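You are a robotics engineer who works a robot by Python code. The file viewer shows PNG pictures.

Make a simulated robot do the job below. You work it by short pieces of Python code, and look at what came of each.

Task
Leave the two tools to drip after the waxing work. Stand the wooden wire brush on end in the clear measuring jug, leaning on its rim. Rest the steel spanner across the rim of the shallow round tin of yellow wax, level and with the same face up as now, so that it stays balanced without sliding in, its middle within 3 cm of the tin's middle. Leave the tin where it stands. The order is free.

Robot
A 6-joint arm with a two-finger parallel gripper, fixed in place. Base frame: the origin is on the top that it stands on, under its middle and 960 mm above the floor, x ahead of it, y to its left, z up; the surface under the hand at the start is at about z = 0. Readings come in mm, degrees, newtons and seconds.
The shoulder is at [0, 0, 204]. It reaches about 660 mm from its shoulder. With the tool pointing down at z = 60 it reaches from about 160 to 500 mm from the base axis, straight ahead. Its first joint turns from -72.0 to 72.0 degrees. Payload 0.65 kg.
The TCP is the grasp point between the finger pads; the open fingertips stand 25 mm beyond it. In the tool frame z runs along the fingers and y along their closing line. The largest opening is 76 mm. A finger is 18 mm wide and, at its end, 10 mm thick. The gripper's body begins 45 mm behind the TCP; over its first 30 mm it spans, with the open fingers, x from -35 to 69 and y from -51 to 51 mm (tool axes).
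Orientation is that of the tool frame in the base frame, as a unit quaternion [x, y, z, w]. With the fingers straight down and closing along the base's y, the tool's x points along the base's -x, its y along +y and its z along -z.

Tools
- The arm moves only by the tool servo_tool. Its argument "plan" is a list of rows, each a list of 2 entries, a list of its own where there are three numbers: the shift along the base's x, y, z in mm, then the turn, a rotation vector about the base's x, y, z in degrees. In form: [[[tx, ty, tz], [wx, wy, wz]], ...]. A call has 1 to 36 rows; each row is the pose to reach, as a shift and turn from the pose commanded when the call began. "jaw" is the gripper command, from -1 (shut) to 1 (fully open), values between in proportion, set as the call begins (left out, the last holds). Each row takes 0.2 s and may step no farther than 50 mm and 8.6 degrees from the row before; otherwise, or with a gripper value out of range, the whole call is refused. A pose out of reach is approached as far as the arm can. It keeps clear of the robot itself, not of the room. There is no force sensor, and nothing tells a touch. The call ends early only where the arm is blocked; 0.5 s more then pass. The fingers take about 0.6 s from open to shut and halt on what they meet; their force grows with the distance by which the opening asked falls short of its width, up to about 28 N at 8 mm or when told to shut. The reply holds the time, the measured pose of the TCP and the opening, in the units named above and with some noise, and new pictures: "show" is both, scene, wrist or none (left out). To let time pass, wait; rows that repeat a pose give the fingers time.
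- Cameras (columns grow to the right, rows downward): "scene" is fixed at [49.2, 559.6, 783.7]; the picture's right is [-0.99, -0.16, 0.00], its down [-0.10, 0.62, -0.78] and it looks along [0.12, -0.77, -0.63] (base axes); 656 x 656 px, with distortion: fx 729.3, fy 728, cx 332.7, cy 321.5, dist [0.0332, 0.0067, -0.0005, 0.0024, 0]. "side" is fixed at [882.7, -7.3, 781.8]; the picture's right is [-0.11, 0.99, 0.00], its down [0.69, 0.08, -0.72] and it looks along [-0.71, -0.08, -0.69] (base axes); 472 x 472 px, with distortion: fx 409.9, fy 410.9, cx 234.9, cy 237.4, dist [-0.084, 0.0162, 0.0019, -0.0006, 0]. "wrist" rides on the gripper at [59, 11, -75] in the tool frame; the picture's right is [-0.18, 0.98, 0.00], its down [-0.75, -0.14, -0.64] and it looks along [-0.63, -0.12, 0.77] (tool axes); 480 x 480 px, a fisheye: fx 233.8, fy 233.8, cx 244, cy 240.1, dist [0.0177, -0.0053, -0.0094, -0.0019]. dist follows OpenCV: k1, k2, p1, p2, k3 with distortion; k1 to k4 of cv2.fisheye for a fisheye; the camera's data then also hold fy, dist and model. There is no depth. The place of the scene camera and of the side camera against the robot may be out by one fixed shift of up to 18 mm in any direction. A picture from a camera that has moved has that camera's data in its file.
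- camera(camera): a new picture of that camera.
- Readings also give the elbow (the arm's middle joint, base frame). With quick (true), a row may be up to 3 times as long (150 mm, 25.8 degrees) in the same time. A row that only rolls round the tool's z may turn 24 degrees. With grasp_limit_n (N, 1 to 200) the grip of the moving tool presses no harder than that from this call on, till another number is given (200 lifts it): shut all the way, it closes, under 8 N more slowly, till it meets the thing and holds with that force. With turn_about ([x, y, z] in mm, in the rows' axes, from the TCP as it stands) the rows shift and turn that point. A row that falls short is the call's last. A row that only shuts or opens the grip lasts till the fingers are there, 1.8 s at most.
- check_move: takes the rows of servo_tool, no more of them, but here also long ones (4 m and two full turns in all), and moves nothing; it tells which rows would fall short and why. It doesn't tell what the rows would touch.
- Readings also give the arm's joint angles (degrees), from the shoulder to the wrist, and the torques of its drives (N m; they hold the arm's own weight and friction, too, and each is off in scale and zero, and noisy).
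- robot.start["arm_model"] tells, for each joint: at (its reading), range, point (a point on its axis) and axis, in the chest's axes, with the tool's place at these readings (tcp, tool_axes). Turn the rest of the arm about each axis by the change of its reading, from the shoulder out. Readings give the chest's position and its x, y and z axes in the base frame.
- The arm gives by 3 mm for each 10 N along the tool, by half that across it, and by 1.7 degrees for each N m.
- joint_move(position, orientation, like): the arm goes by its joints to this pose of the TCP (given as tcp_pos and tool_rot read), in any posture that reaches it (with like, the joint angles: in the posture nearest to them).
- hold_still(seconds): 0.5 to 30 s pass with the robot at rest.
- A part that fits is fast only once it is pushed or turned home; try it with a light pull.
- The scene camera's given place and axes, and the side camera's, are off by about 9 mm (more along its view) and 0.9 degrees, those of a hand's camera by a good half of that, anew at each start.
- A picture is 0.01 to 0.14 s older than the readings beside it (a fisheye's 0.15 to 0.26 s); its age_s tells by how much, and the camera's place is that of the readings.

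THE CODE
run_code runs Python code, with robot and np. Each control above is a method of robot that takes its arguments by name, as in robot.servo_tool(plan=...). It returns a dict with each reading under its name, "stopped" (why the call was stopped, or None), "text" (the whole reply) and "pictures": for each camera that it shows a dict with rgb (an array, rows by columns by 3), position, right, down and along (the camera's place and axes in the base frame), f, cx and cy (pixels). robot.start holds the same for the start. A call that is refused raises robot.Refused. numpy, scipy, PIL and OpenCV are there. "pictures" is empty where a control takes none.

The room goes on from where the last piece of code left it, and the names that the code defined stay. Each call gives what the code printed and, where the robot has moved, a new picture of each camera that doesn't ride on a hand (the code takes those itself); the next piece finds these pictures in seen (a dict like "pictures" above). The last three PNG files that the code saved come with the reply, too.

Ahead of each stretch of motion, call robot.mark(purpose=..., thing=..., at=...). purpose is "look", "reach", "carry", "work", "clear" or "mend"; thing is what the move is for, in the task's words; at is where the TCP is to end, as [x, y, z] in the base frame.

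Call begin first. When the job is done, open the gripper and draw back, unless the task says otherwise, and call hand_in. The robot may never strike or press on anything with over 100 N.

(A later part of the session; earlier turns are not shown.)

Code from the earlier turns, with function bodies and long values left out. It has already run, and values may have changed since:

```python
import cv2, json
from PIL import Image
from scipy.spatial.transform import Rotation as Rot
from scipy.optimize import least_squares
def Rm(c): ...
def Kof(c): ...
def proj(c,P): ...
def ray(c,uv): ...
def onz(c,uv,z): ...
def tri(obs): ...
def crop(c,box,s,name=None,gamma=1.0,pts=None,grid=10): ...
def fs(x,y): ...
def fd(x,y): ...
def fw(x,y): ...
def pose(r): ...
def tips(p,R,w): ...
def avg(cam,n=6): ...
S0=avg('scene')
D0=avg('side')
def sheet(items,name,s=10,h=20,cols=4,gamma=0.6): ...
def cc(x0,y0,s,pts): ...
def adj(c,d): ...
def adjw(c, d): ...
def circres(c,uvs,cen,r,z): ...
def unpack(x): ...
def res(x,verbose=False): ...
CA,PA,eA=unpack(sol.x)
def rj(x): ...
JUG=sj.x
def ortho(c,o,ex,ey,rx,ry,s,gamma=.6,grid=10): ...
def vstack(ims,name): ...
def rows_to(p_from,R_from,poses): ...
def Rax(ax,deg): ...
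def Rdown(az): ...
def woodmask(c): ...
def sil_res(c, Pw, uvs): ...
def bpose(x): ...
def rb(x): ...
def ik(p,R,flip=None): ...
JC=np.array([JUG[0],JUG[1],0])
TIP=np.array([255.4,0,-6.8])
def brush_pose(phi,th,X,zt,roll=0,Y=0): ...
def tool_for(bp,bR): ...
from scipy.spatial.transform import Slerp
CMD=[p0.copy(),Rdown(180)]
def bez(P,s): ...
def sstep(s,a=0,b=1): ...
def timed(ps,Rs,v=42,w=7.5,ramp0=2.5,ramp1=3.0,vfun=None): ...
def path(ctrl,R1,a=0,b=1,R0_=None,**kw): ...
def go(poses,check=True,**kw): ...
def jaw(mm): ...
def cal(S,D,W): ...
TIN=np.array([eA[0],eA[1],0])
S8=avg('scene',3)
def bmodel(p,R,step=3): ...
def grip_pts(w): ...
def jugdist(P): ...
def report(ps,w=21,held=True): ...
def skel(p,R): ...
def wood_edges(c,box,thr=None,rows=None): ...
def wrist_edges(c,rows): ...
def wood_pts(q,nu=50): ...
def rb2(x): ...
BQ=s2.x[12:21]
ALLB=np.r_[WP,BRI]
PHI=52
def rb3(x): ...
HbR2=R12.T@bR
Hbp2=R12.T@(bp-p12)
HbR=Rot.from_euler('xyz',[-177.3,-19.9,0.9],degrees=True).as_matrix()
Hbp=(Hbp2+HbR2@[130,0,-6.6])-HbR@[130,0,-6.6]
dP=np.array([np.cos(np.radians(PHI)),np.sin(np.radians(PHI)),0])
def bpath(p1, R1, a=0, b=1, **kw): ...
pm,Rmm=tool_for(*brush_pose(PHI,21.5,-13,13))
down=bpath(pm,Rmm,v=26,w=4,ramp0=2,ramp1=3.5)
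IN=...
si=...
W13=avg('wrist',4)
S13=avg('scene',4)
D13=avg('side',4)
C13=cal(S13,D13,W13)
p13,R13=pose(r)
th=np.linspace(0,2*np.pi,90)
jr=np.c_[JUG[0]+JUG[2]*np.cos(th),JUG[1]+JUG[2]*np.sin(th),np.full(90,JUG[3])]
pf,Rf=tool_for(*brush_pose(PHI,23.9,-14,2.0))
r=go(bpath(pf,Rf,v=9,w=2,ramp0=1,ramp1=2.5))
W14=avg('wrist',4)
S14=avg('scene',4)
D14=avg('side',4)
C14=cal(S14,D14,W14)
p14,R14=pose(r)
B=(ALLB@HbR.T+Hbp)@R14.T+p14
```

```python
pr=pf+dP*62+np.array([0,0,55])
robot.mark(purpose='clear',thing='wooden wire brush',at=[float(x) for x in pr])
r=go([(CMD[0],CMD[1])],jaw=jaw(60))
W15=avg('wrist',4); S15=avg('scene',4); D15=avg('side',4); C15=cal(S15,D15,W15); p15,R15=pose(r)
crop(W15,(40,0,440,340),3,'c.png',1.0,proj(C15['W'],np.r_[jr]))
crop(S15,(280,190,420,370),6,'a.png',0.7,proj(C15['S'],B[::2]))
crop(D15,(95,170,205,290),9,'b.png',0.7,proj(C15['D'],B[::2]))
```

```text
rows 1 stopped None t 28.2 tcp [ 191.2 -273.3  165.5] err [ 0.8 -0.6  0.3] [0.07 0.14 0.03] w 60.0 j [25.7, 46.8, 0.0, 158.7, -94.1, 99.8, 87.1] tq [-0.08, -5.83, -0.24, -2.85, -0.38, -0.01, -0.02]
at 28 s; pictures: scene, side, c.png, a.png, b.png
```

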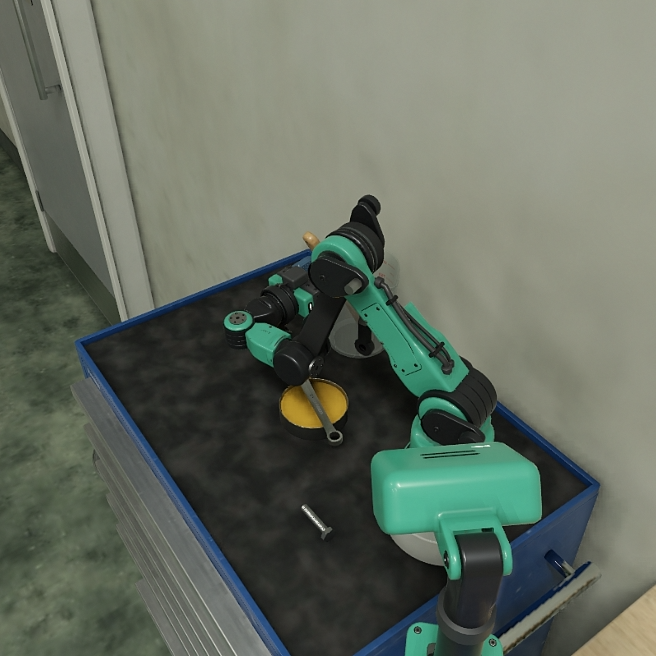

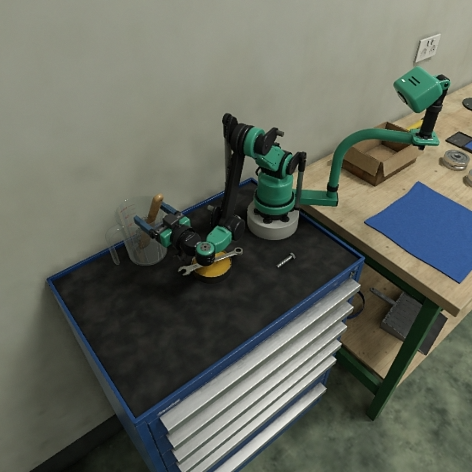

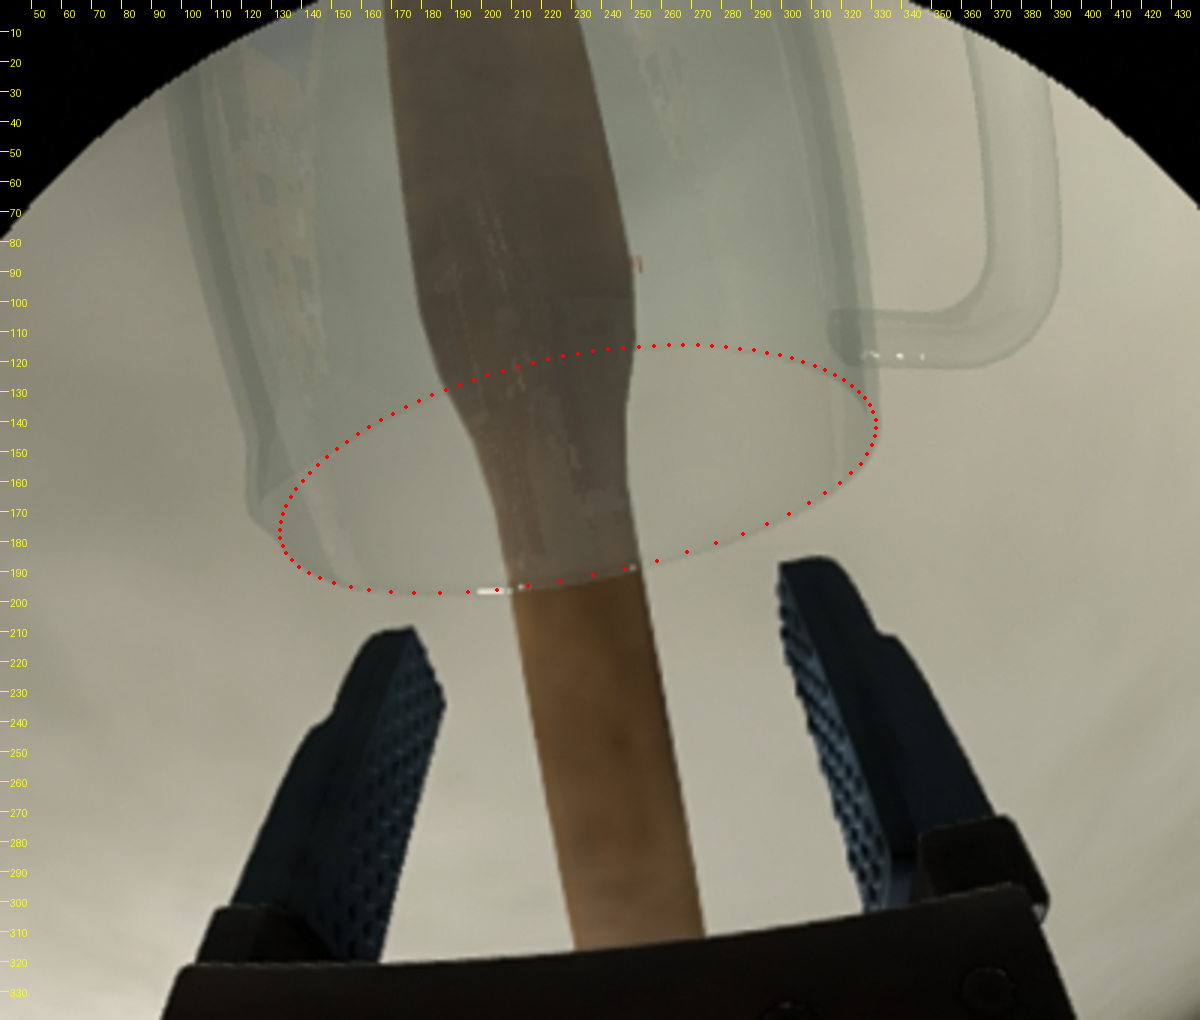

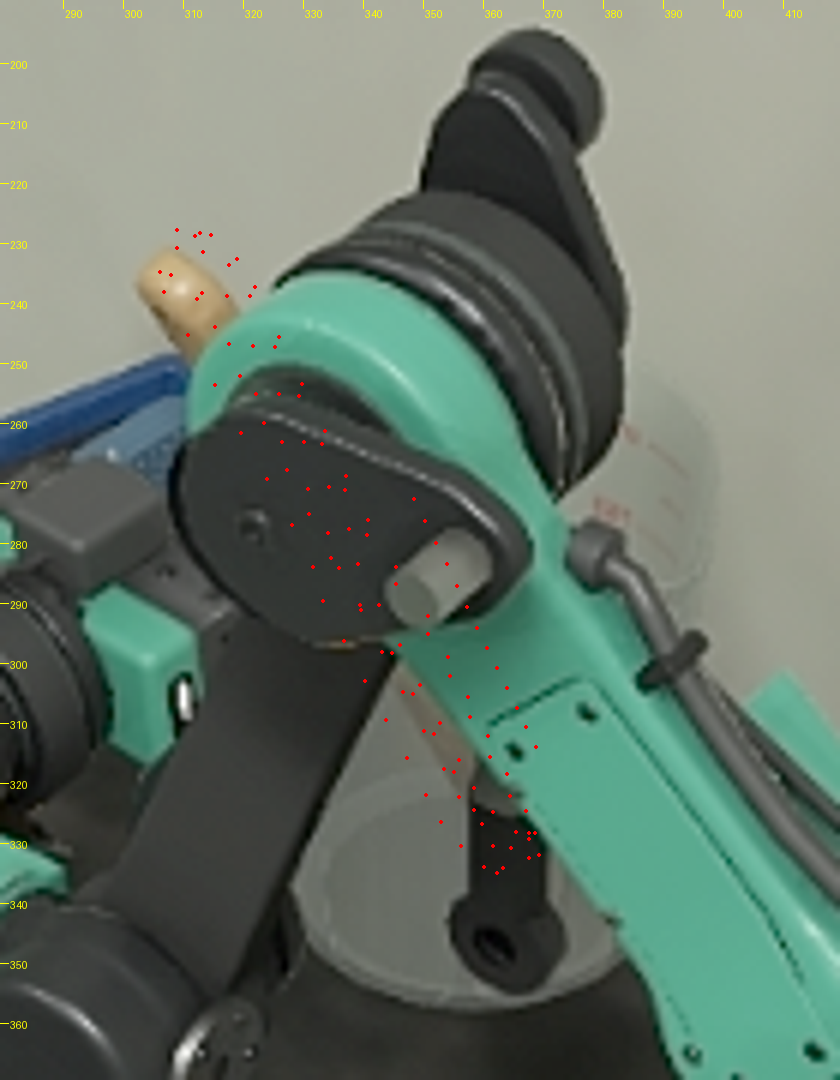

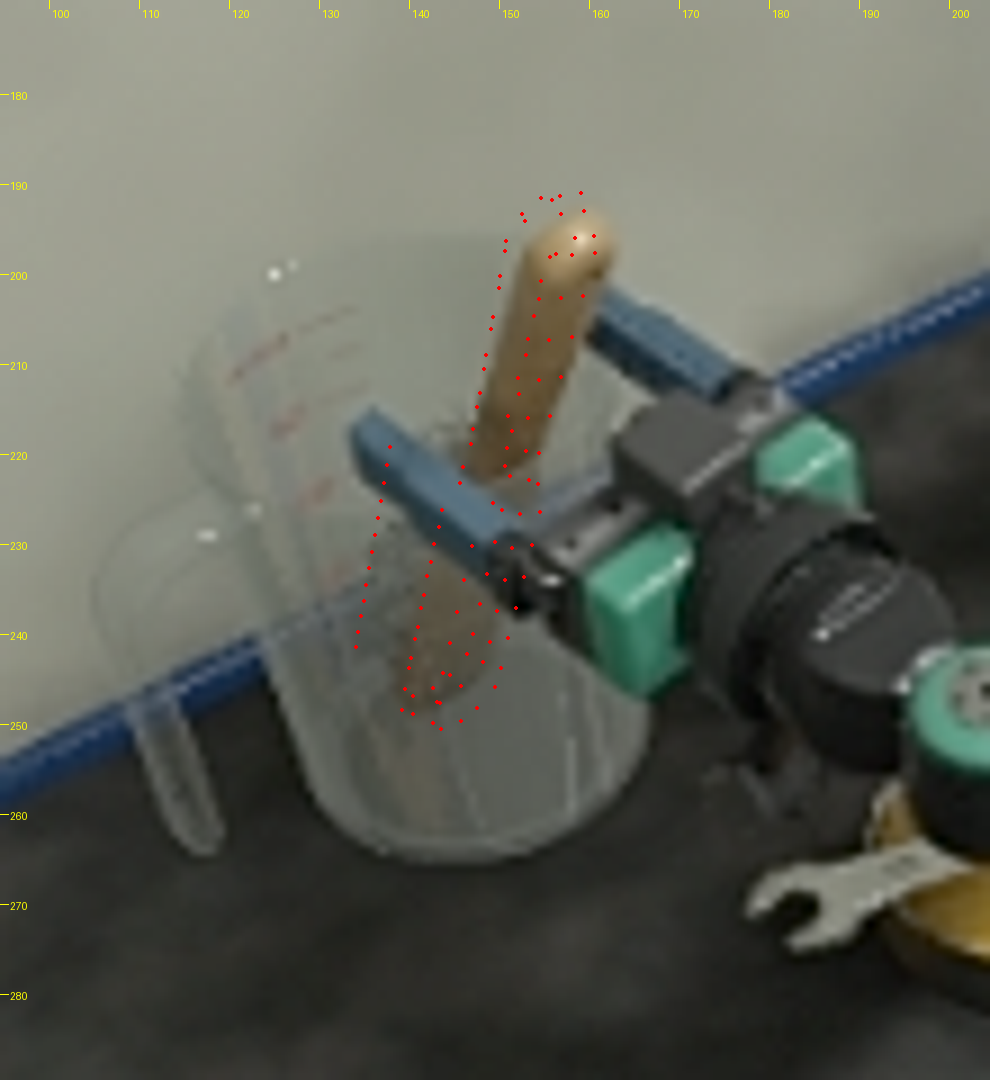

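```python
bpF,bRF=brush_pose(PHI,26,-19,3.5); BF=wood_pts(BQ).reshape(-1,3)@bRF.T+bpF
pr=np.array([268,-180,245.])
Rr=Rax([0,0,1],14)@Rax(CMD[1][:,1],-30)@CMD[1]; print(Rr[:,2].round(2))
if Rr[2,2]>0: Rr=Rax([0,0,1],14)@Rax(CMD[1][:,1],30)@CMD[1]
back=path([CMD[0]+dP*70+[0,0,8],pr-[12,14,35],pr],Rr,.1,1,v=36,ramp0=2.5,ramp1=3)
report(back,w=76,held=False)
dmin=[np.linalg.norm((grip_pts(60)@R.T+p)[:,None]-BF[None],axis=2).min().round() for p,R in back]; print(dmin)
print(robot.check_move(plan=rows_to(*CMD,back))['text'])
if min(dmin)>14:
    robot.mark(purpose='clear',thing='wooden wire brush',at=[float(x) for x in pr])
    r=go(back,jaw=1)
    W16=avg('wrist',4); S16=avg('scene',4); D16=avg('side',4); C16=cal(S16,D16,W16)
    Image.fromarray(W16['rgb']).resize((960,960),Image.LANCZOS).save('c.png')
    crop(S16,(260,210,420,460),5,'a.png',0.7)
    crop(D16,(95,170,255,295),8,'b.png',0.7)
```

```text
[-0.29 -0.78  0.56]
[ 194. -268.  166.] [24.5, 46.8, 111.6, 158.4, -94.0, 100.9, 87.2]  | hand z 83 jug 14 wall 120
[ 207. -252.  170.] [21.2, 46.2, 110.2, 156.4, -94.0, 104.2, 87.0]  | hand z 87 jug 25 wall 140
[ 224. -231.  179.] [16.4, 41.4, 109.4, 150.8, -90.1, 107.5, 87.6]  | hand z 102 jug 48 wall 166
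[ 237. -216.  190.] [13.1, 34.4, 109.4, 143.8, -83.8, 108.2, 89.1]  | hand z 120 jug 67 wall 183
[ 246. -205.  201.] [10.9, 27.4, 109.0, 136.4, -77.3, 107.4, 90.9]  | hand z 139 jug 83 wall 194
[ 254. -196.  214.] [9.5, 20.9, 107.6, 128.4, -70.9, 105.7, 92.5]  | hand z 161 jug 98 wall 205
[ 261. -188.  228.] [8.5, 15.8, 105.0, 120.8, -65.9, 104.0, 93.7]  | hand z 183 jug 113 wall 214
[ 266. -182.  240.] [7.7, 13.4, 102.1, 115.4, -63.4, 103.4, 94.4]  | hand z 199 jug 126 wall 221
[ 268. -180.  245.] [7.4, 13.0, 100.8, 113.8, -63.2, 103.6, 94.6]  | hand z 204 jug 131 wall 223
[np.float64(18.0), np.float64(17.0), np.float64(20.0), np.float64(27.0), np.float64(33.0), np.float64(38.0), np.float64(43.0), np.float64(48.0), np.float64(51.0)]
every row is in reach
rows 9 stopped None t 30.5 tcp [ 268.7 -181.3  246.1] err [ 0.7 -1.3  1.1] [ 0.15  0.01 -0.14] w 76.1 j [7.6, 13.1, 0.0, 113.6, -63.1, 103.6, 94.5] tq [-0.04, -4.0, -0.29, -4.46, -0.43, -0.01, -0.02]
at 30 s; pictures: scene, side, c.png, a.png, b.png
```

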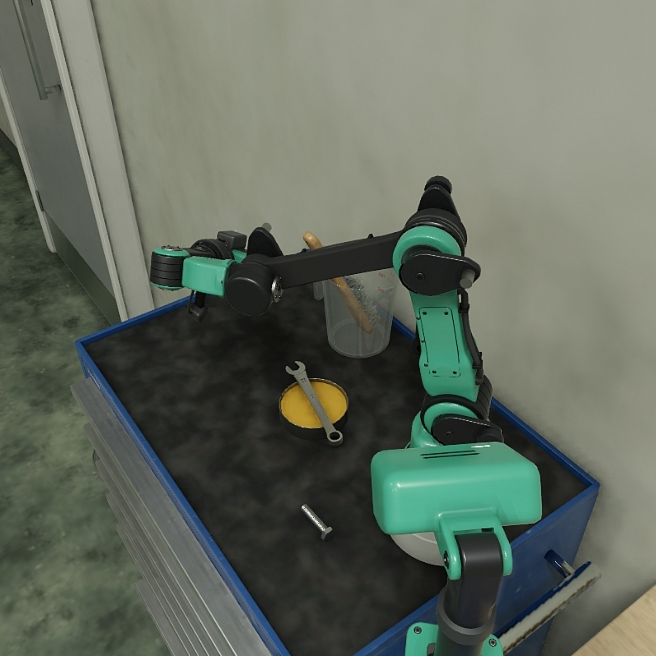

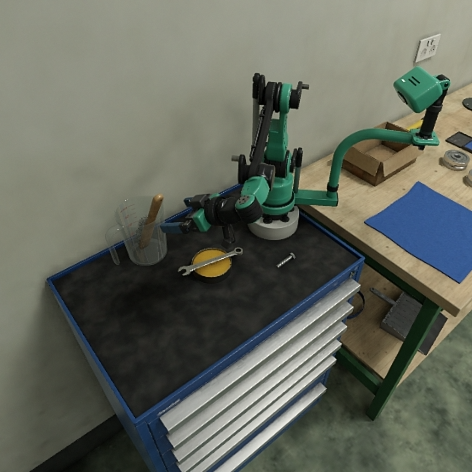

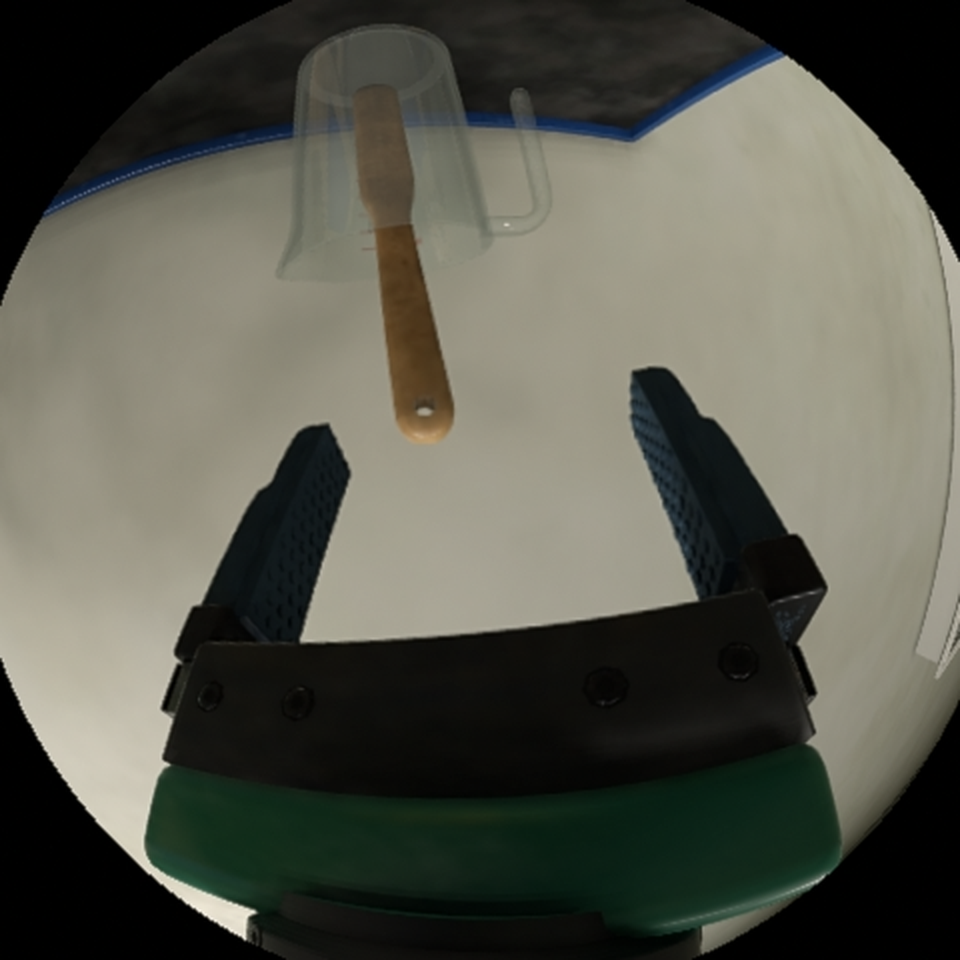

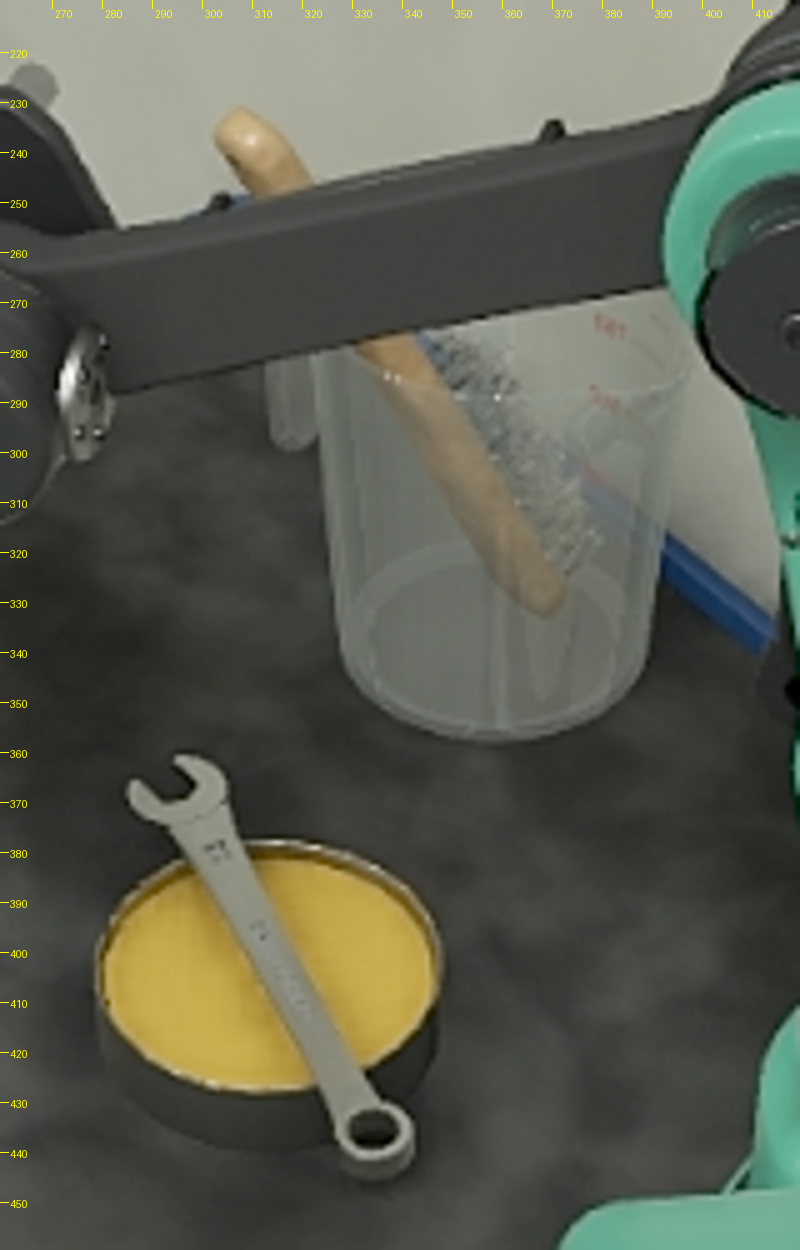

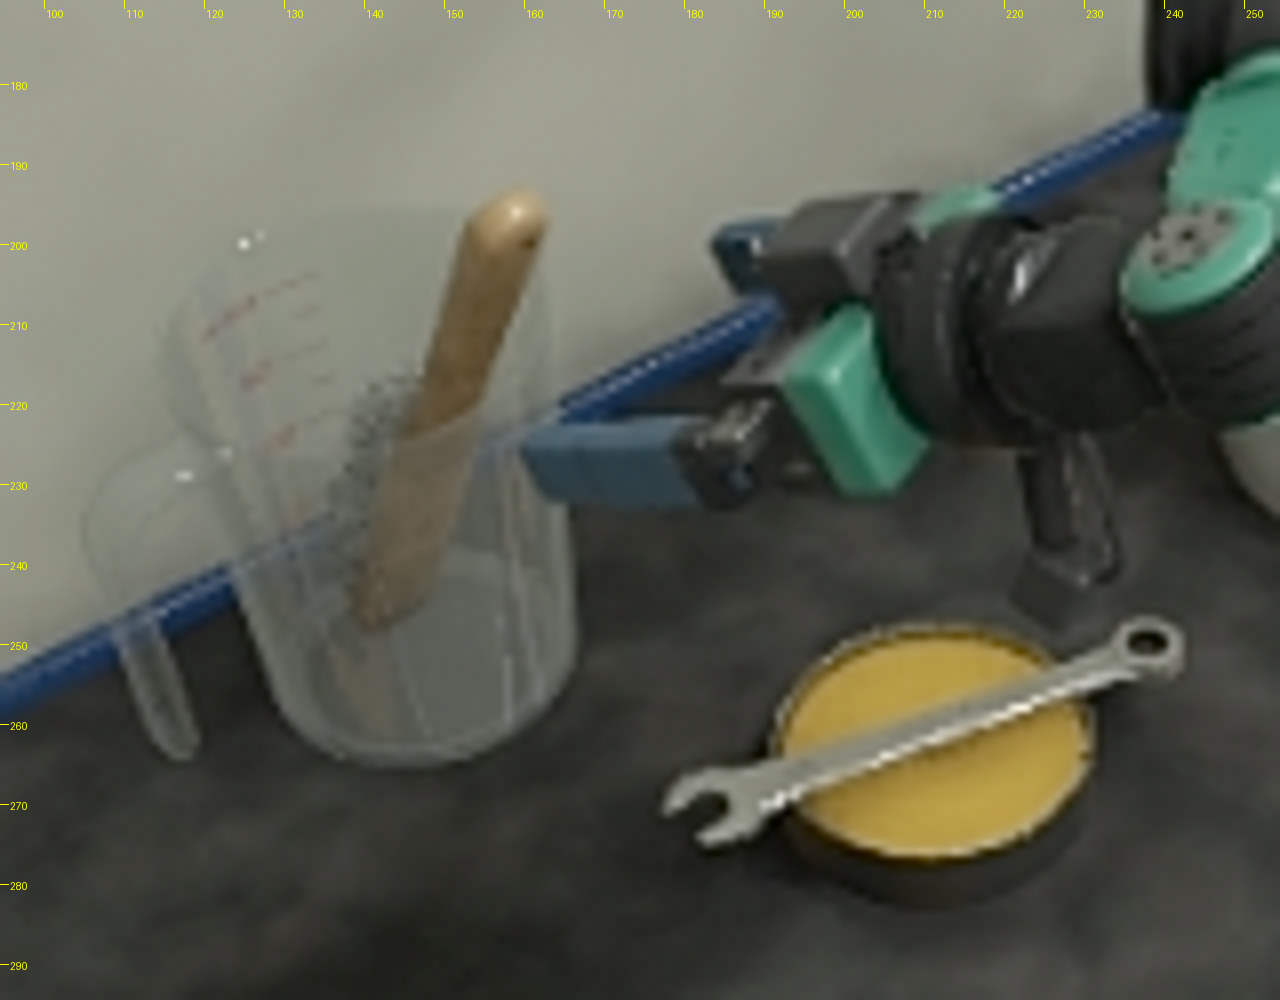

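```python
robot.hold_still(seconds=3)
S17=avg('scene',4); D17=avg('side',4); W17=avg('wrist',4)
def shift(a,b,box):
    x0,y0,x1,y1=box; A=cv2.cvtColor(a['rgb'][y0:y1,x0:x1],cv2.COLOR_RGB2GRAY).astype(np.float32); Bq=cv2.cvtColor(b['rgb'][y0:y1,x0:x1],cv2.COLOR_RGB2GRAY).astype(np.float32)
    M=np.eye(2,3,dtype=np.float32); _,M=cv2.findTransformECC(A,Bq,M,cv2.MOTION_TRANSLATION); return M[:,2].round(2)
print('brush drift px',shift(W16,W17,(185,140,235,230)),shift(D16,D17,(145,188,168,215)))
print('spanner drift px',shift(S8,S17,(322,425,348,450)))
print('jug shift px',shift(S0,S17,(322,340,392,362)),shift(D0,D17,(104,252,168,270)),'tin',shift(S0,S17,(272,395,305,435)),'bolt',shift(S0,S17,(296,498,338,545)))
a=tri([(CA['S'],cc(260,210,5,[(375,1127)])[0]),(CA['D'],cc(95,170,8,[(1147,642)])[0])])[0]
j1=tri([(CA['S'],cc(260,210,5,[(174,759)])[0]),(CA['D'],cc(95,170,8,[(670,812)])[0])])[0]
j2=tri([(CA['S'],cc(260,210,5,[(135,780)])[0]),(CA['D'],cc(95,170,8,[(703,842)])[0])])[0]
j=(j1+j2)/2; u=(j-a)/np.linalg.norm(j-a); mid=(a-10.5*u+j)/2
print(a.round(1),j1.round(1),j2.round(1),'mid off',(mid-TIN)[:2].round(1),'tilt vs lying flat',np.degrees(np.arcsin(((a[2]-j[2])-3.4)/159)).round(1))
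top=tri([(CA['S'],cc(260,210,5,[(243,137)])[0]),(CA['D'],cc(95,170,8,[(510,222)])[0])])[0]
ft=tri([(CA['S'],cc(260,210,5,[(541,595)])[0]),(CA['D'],cc(95,170,8,[(385,605)])[0])])[0]
ax=(top-ft)/np.linalg.norm(top-ft); q=ft+ax*(143-ft[2])/ax[2]
print('brush',ft.round(),top.round(),'lean',np.degrees(np.arccos(ax[2])).round(1),'axis radius at rim',np.linalg.norm((q-JC)[:2]).round(1))
```

```text
brush drift px [-0.17 -0.09] [0. 0.]
spanner drift px [-0.    0.01]
jug shift px [-0.02  0.11] [-0.09 -0.1 ] tin [-0.21  0.03] bolt [ 0.01 -0.03]
[149.1 -82.3  31.6] [ 233.1 -219.7   29.1] [ 243.1 -207.9   28.9] mid off [0.8 1.7] tilt vs lying flat -0.3
brush [ 136. -339.    9.] [ 212. -245.  239.] lean 27.8 axis radius at rim 49.5
at 33 s; pictures: scene, side
```

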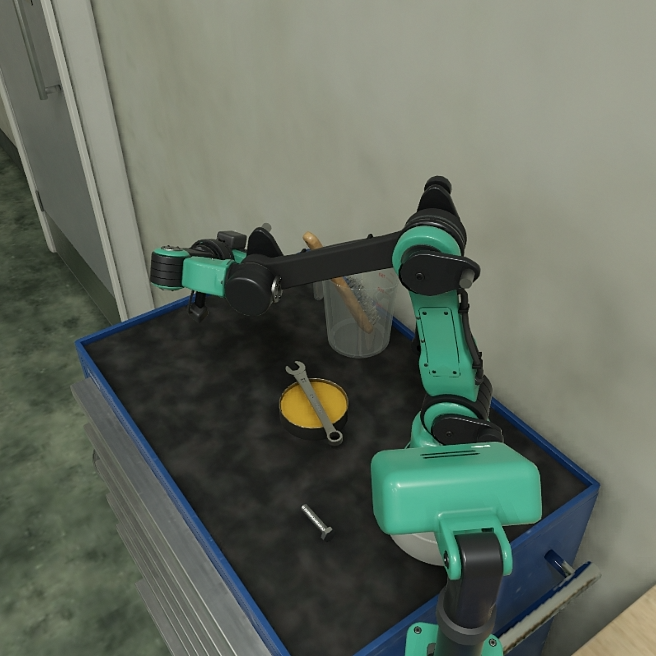

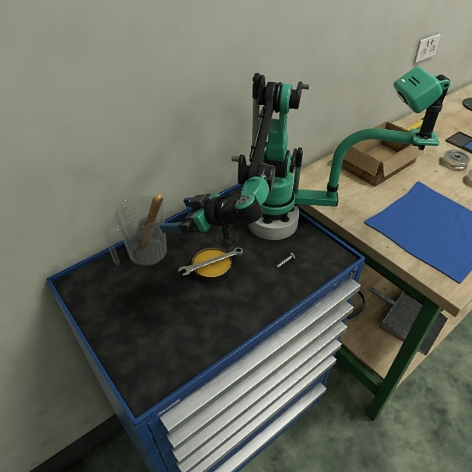

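Request:
hand_in()

```text
Handed in.
```

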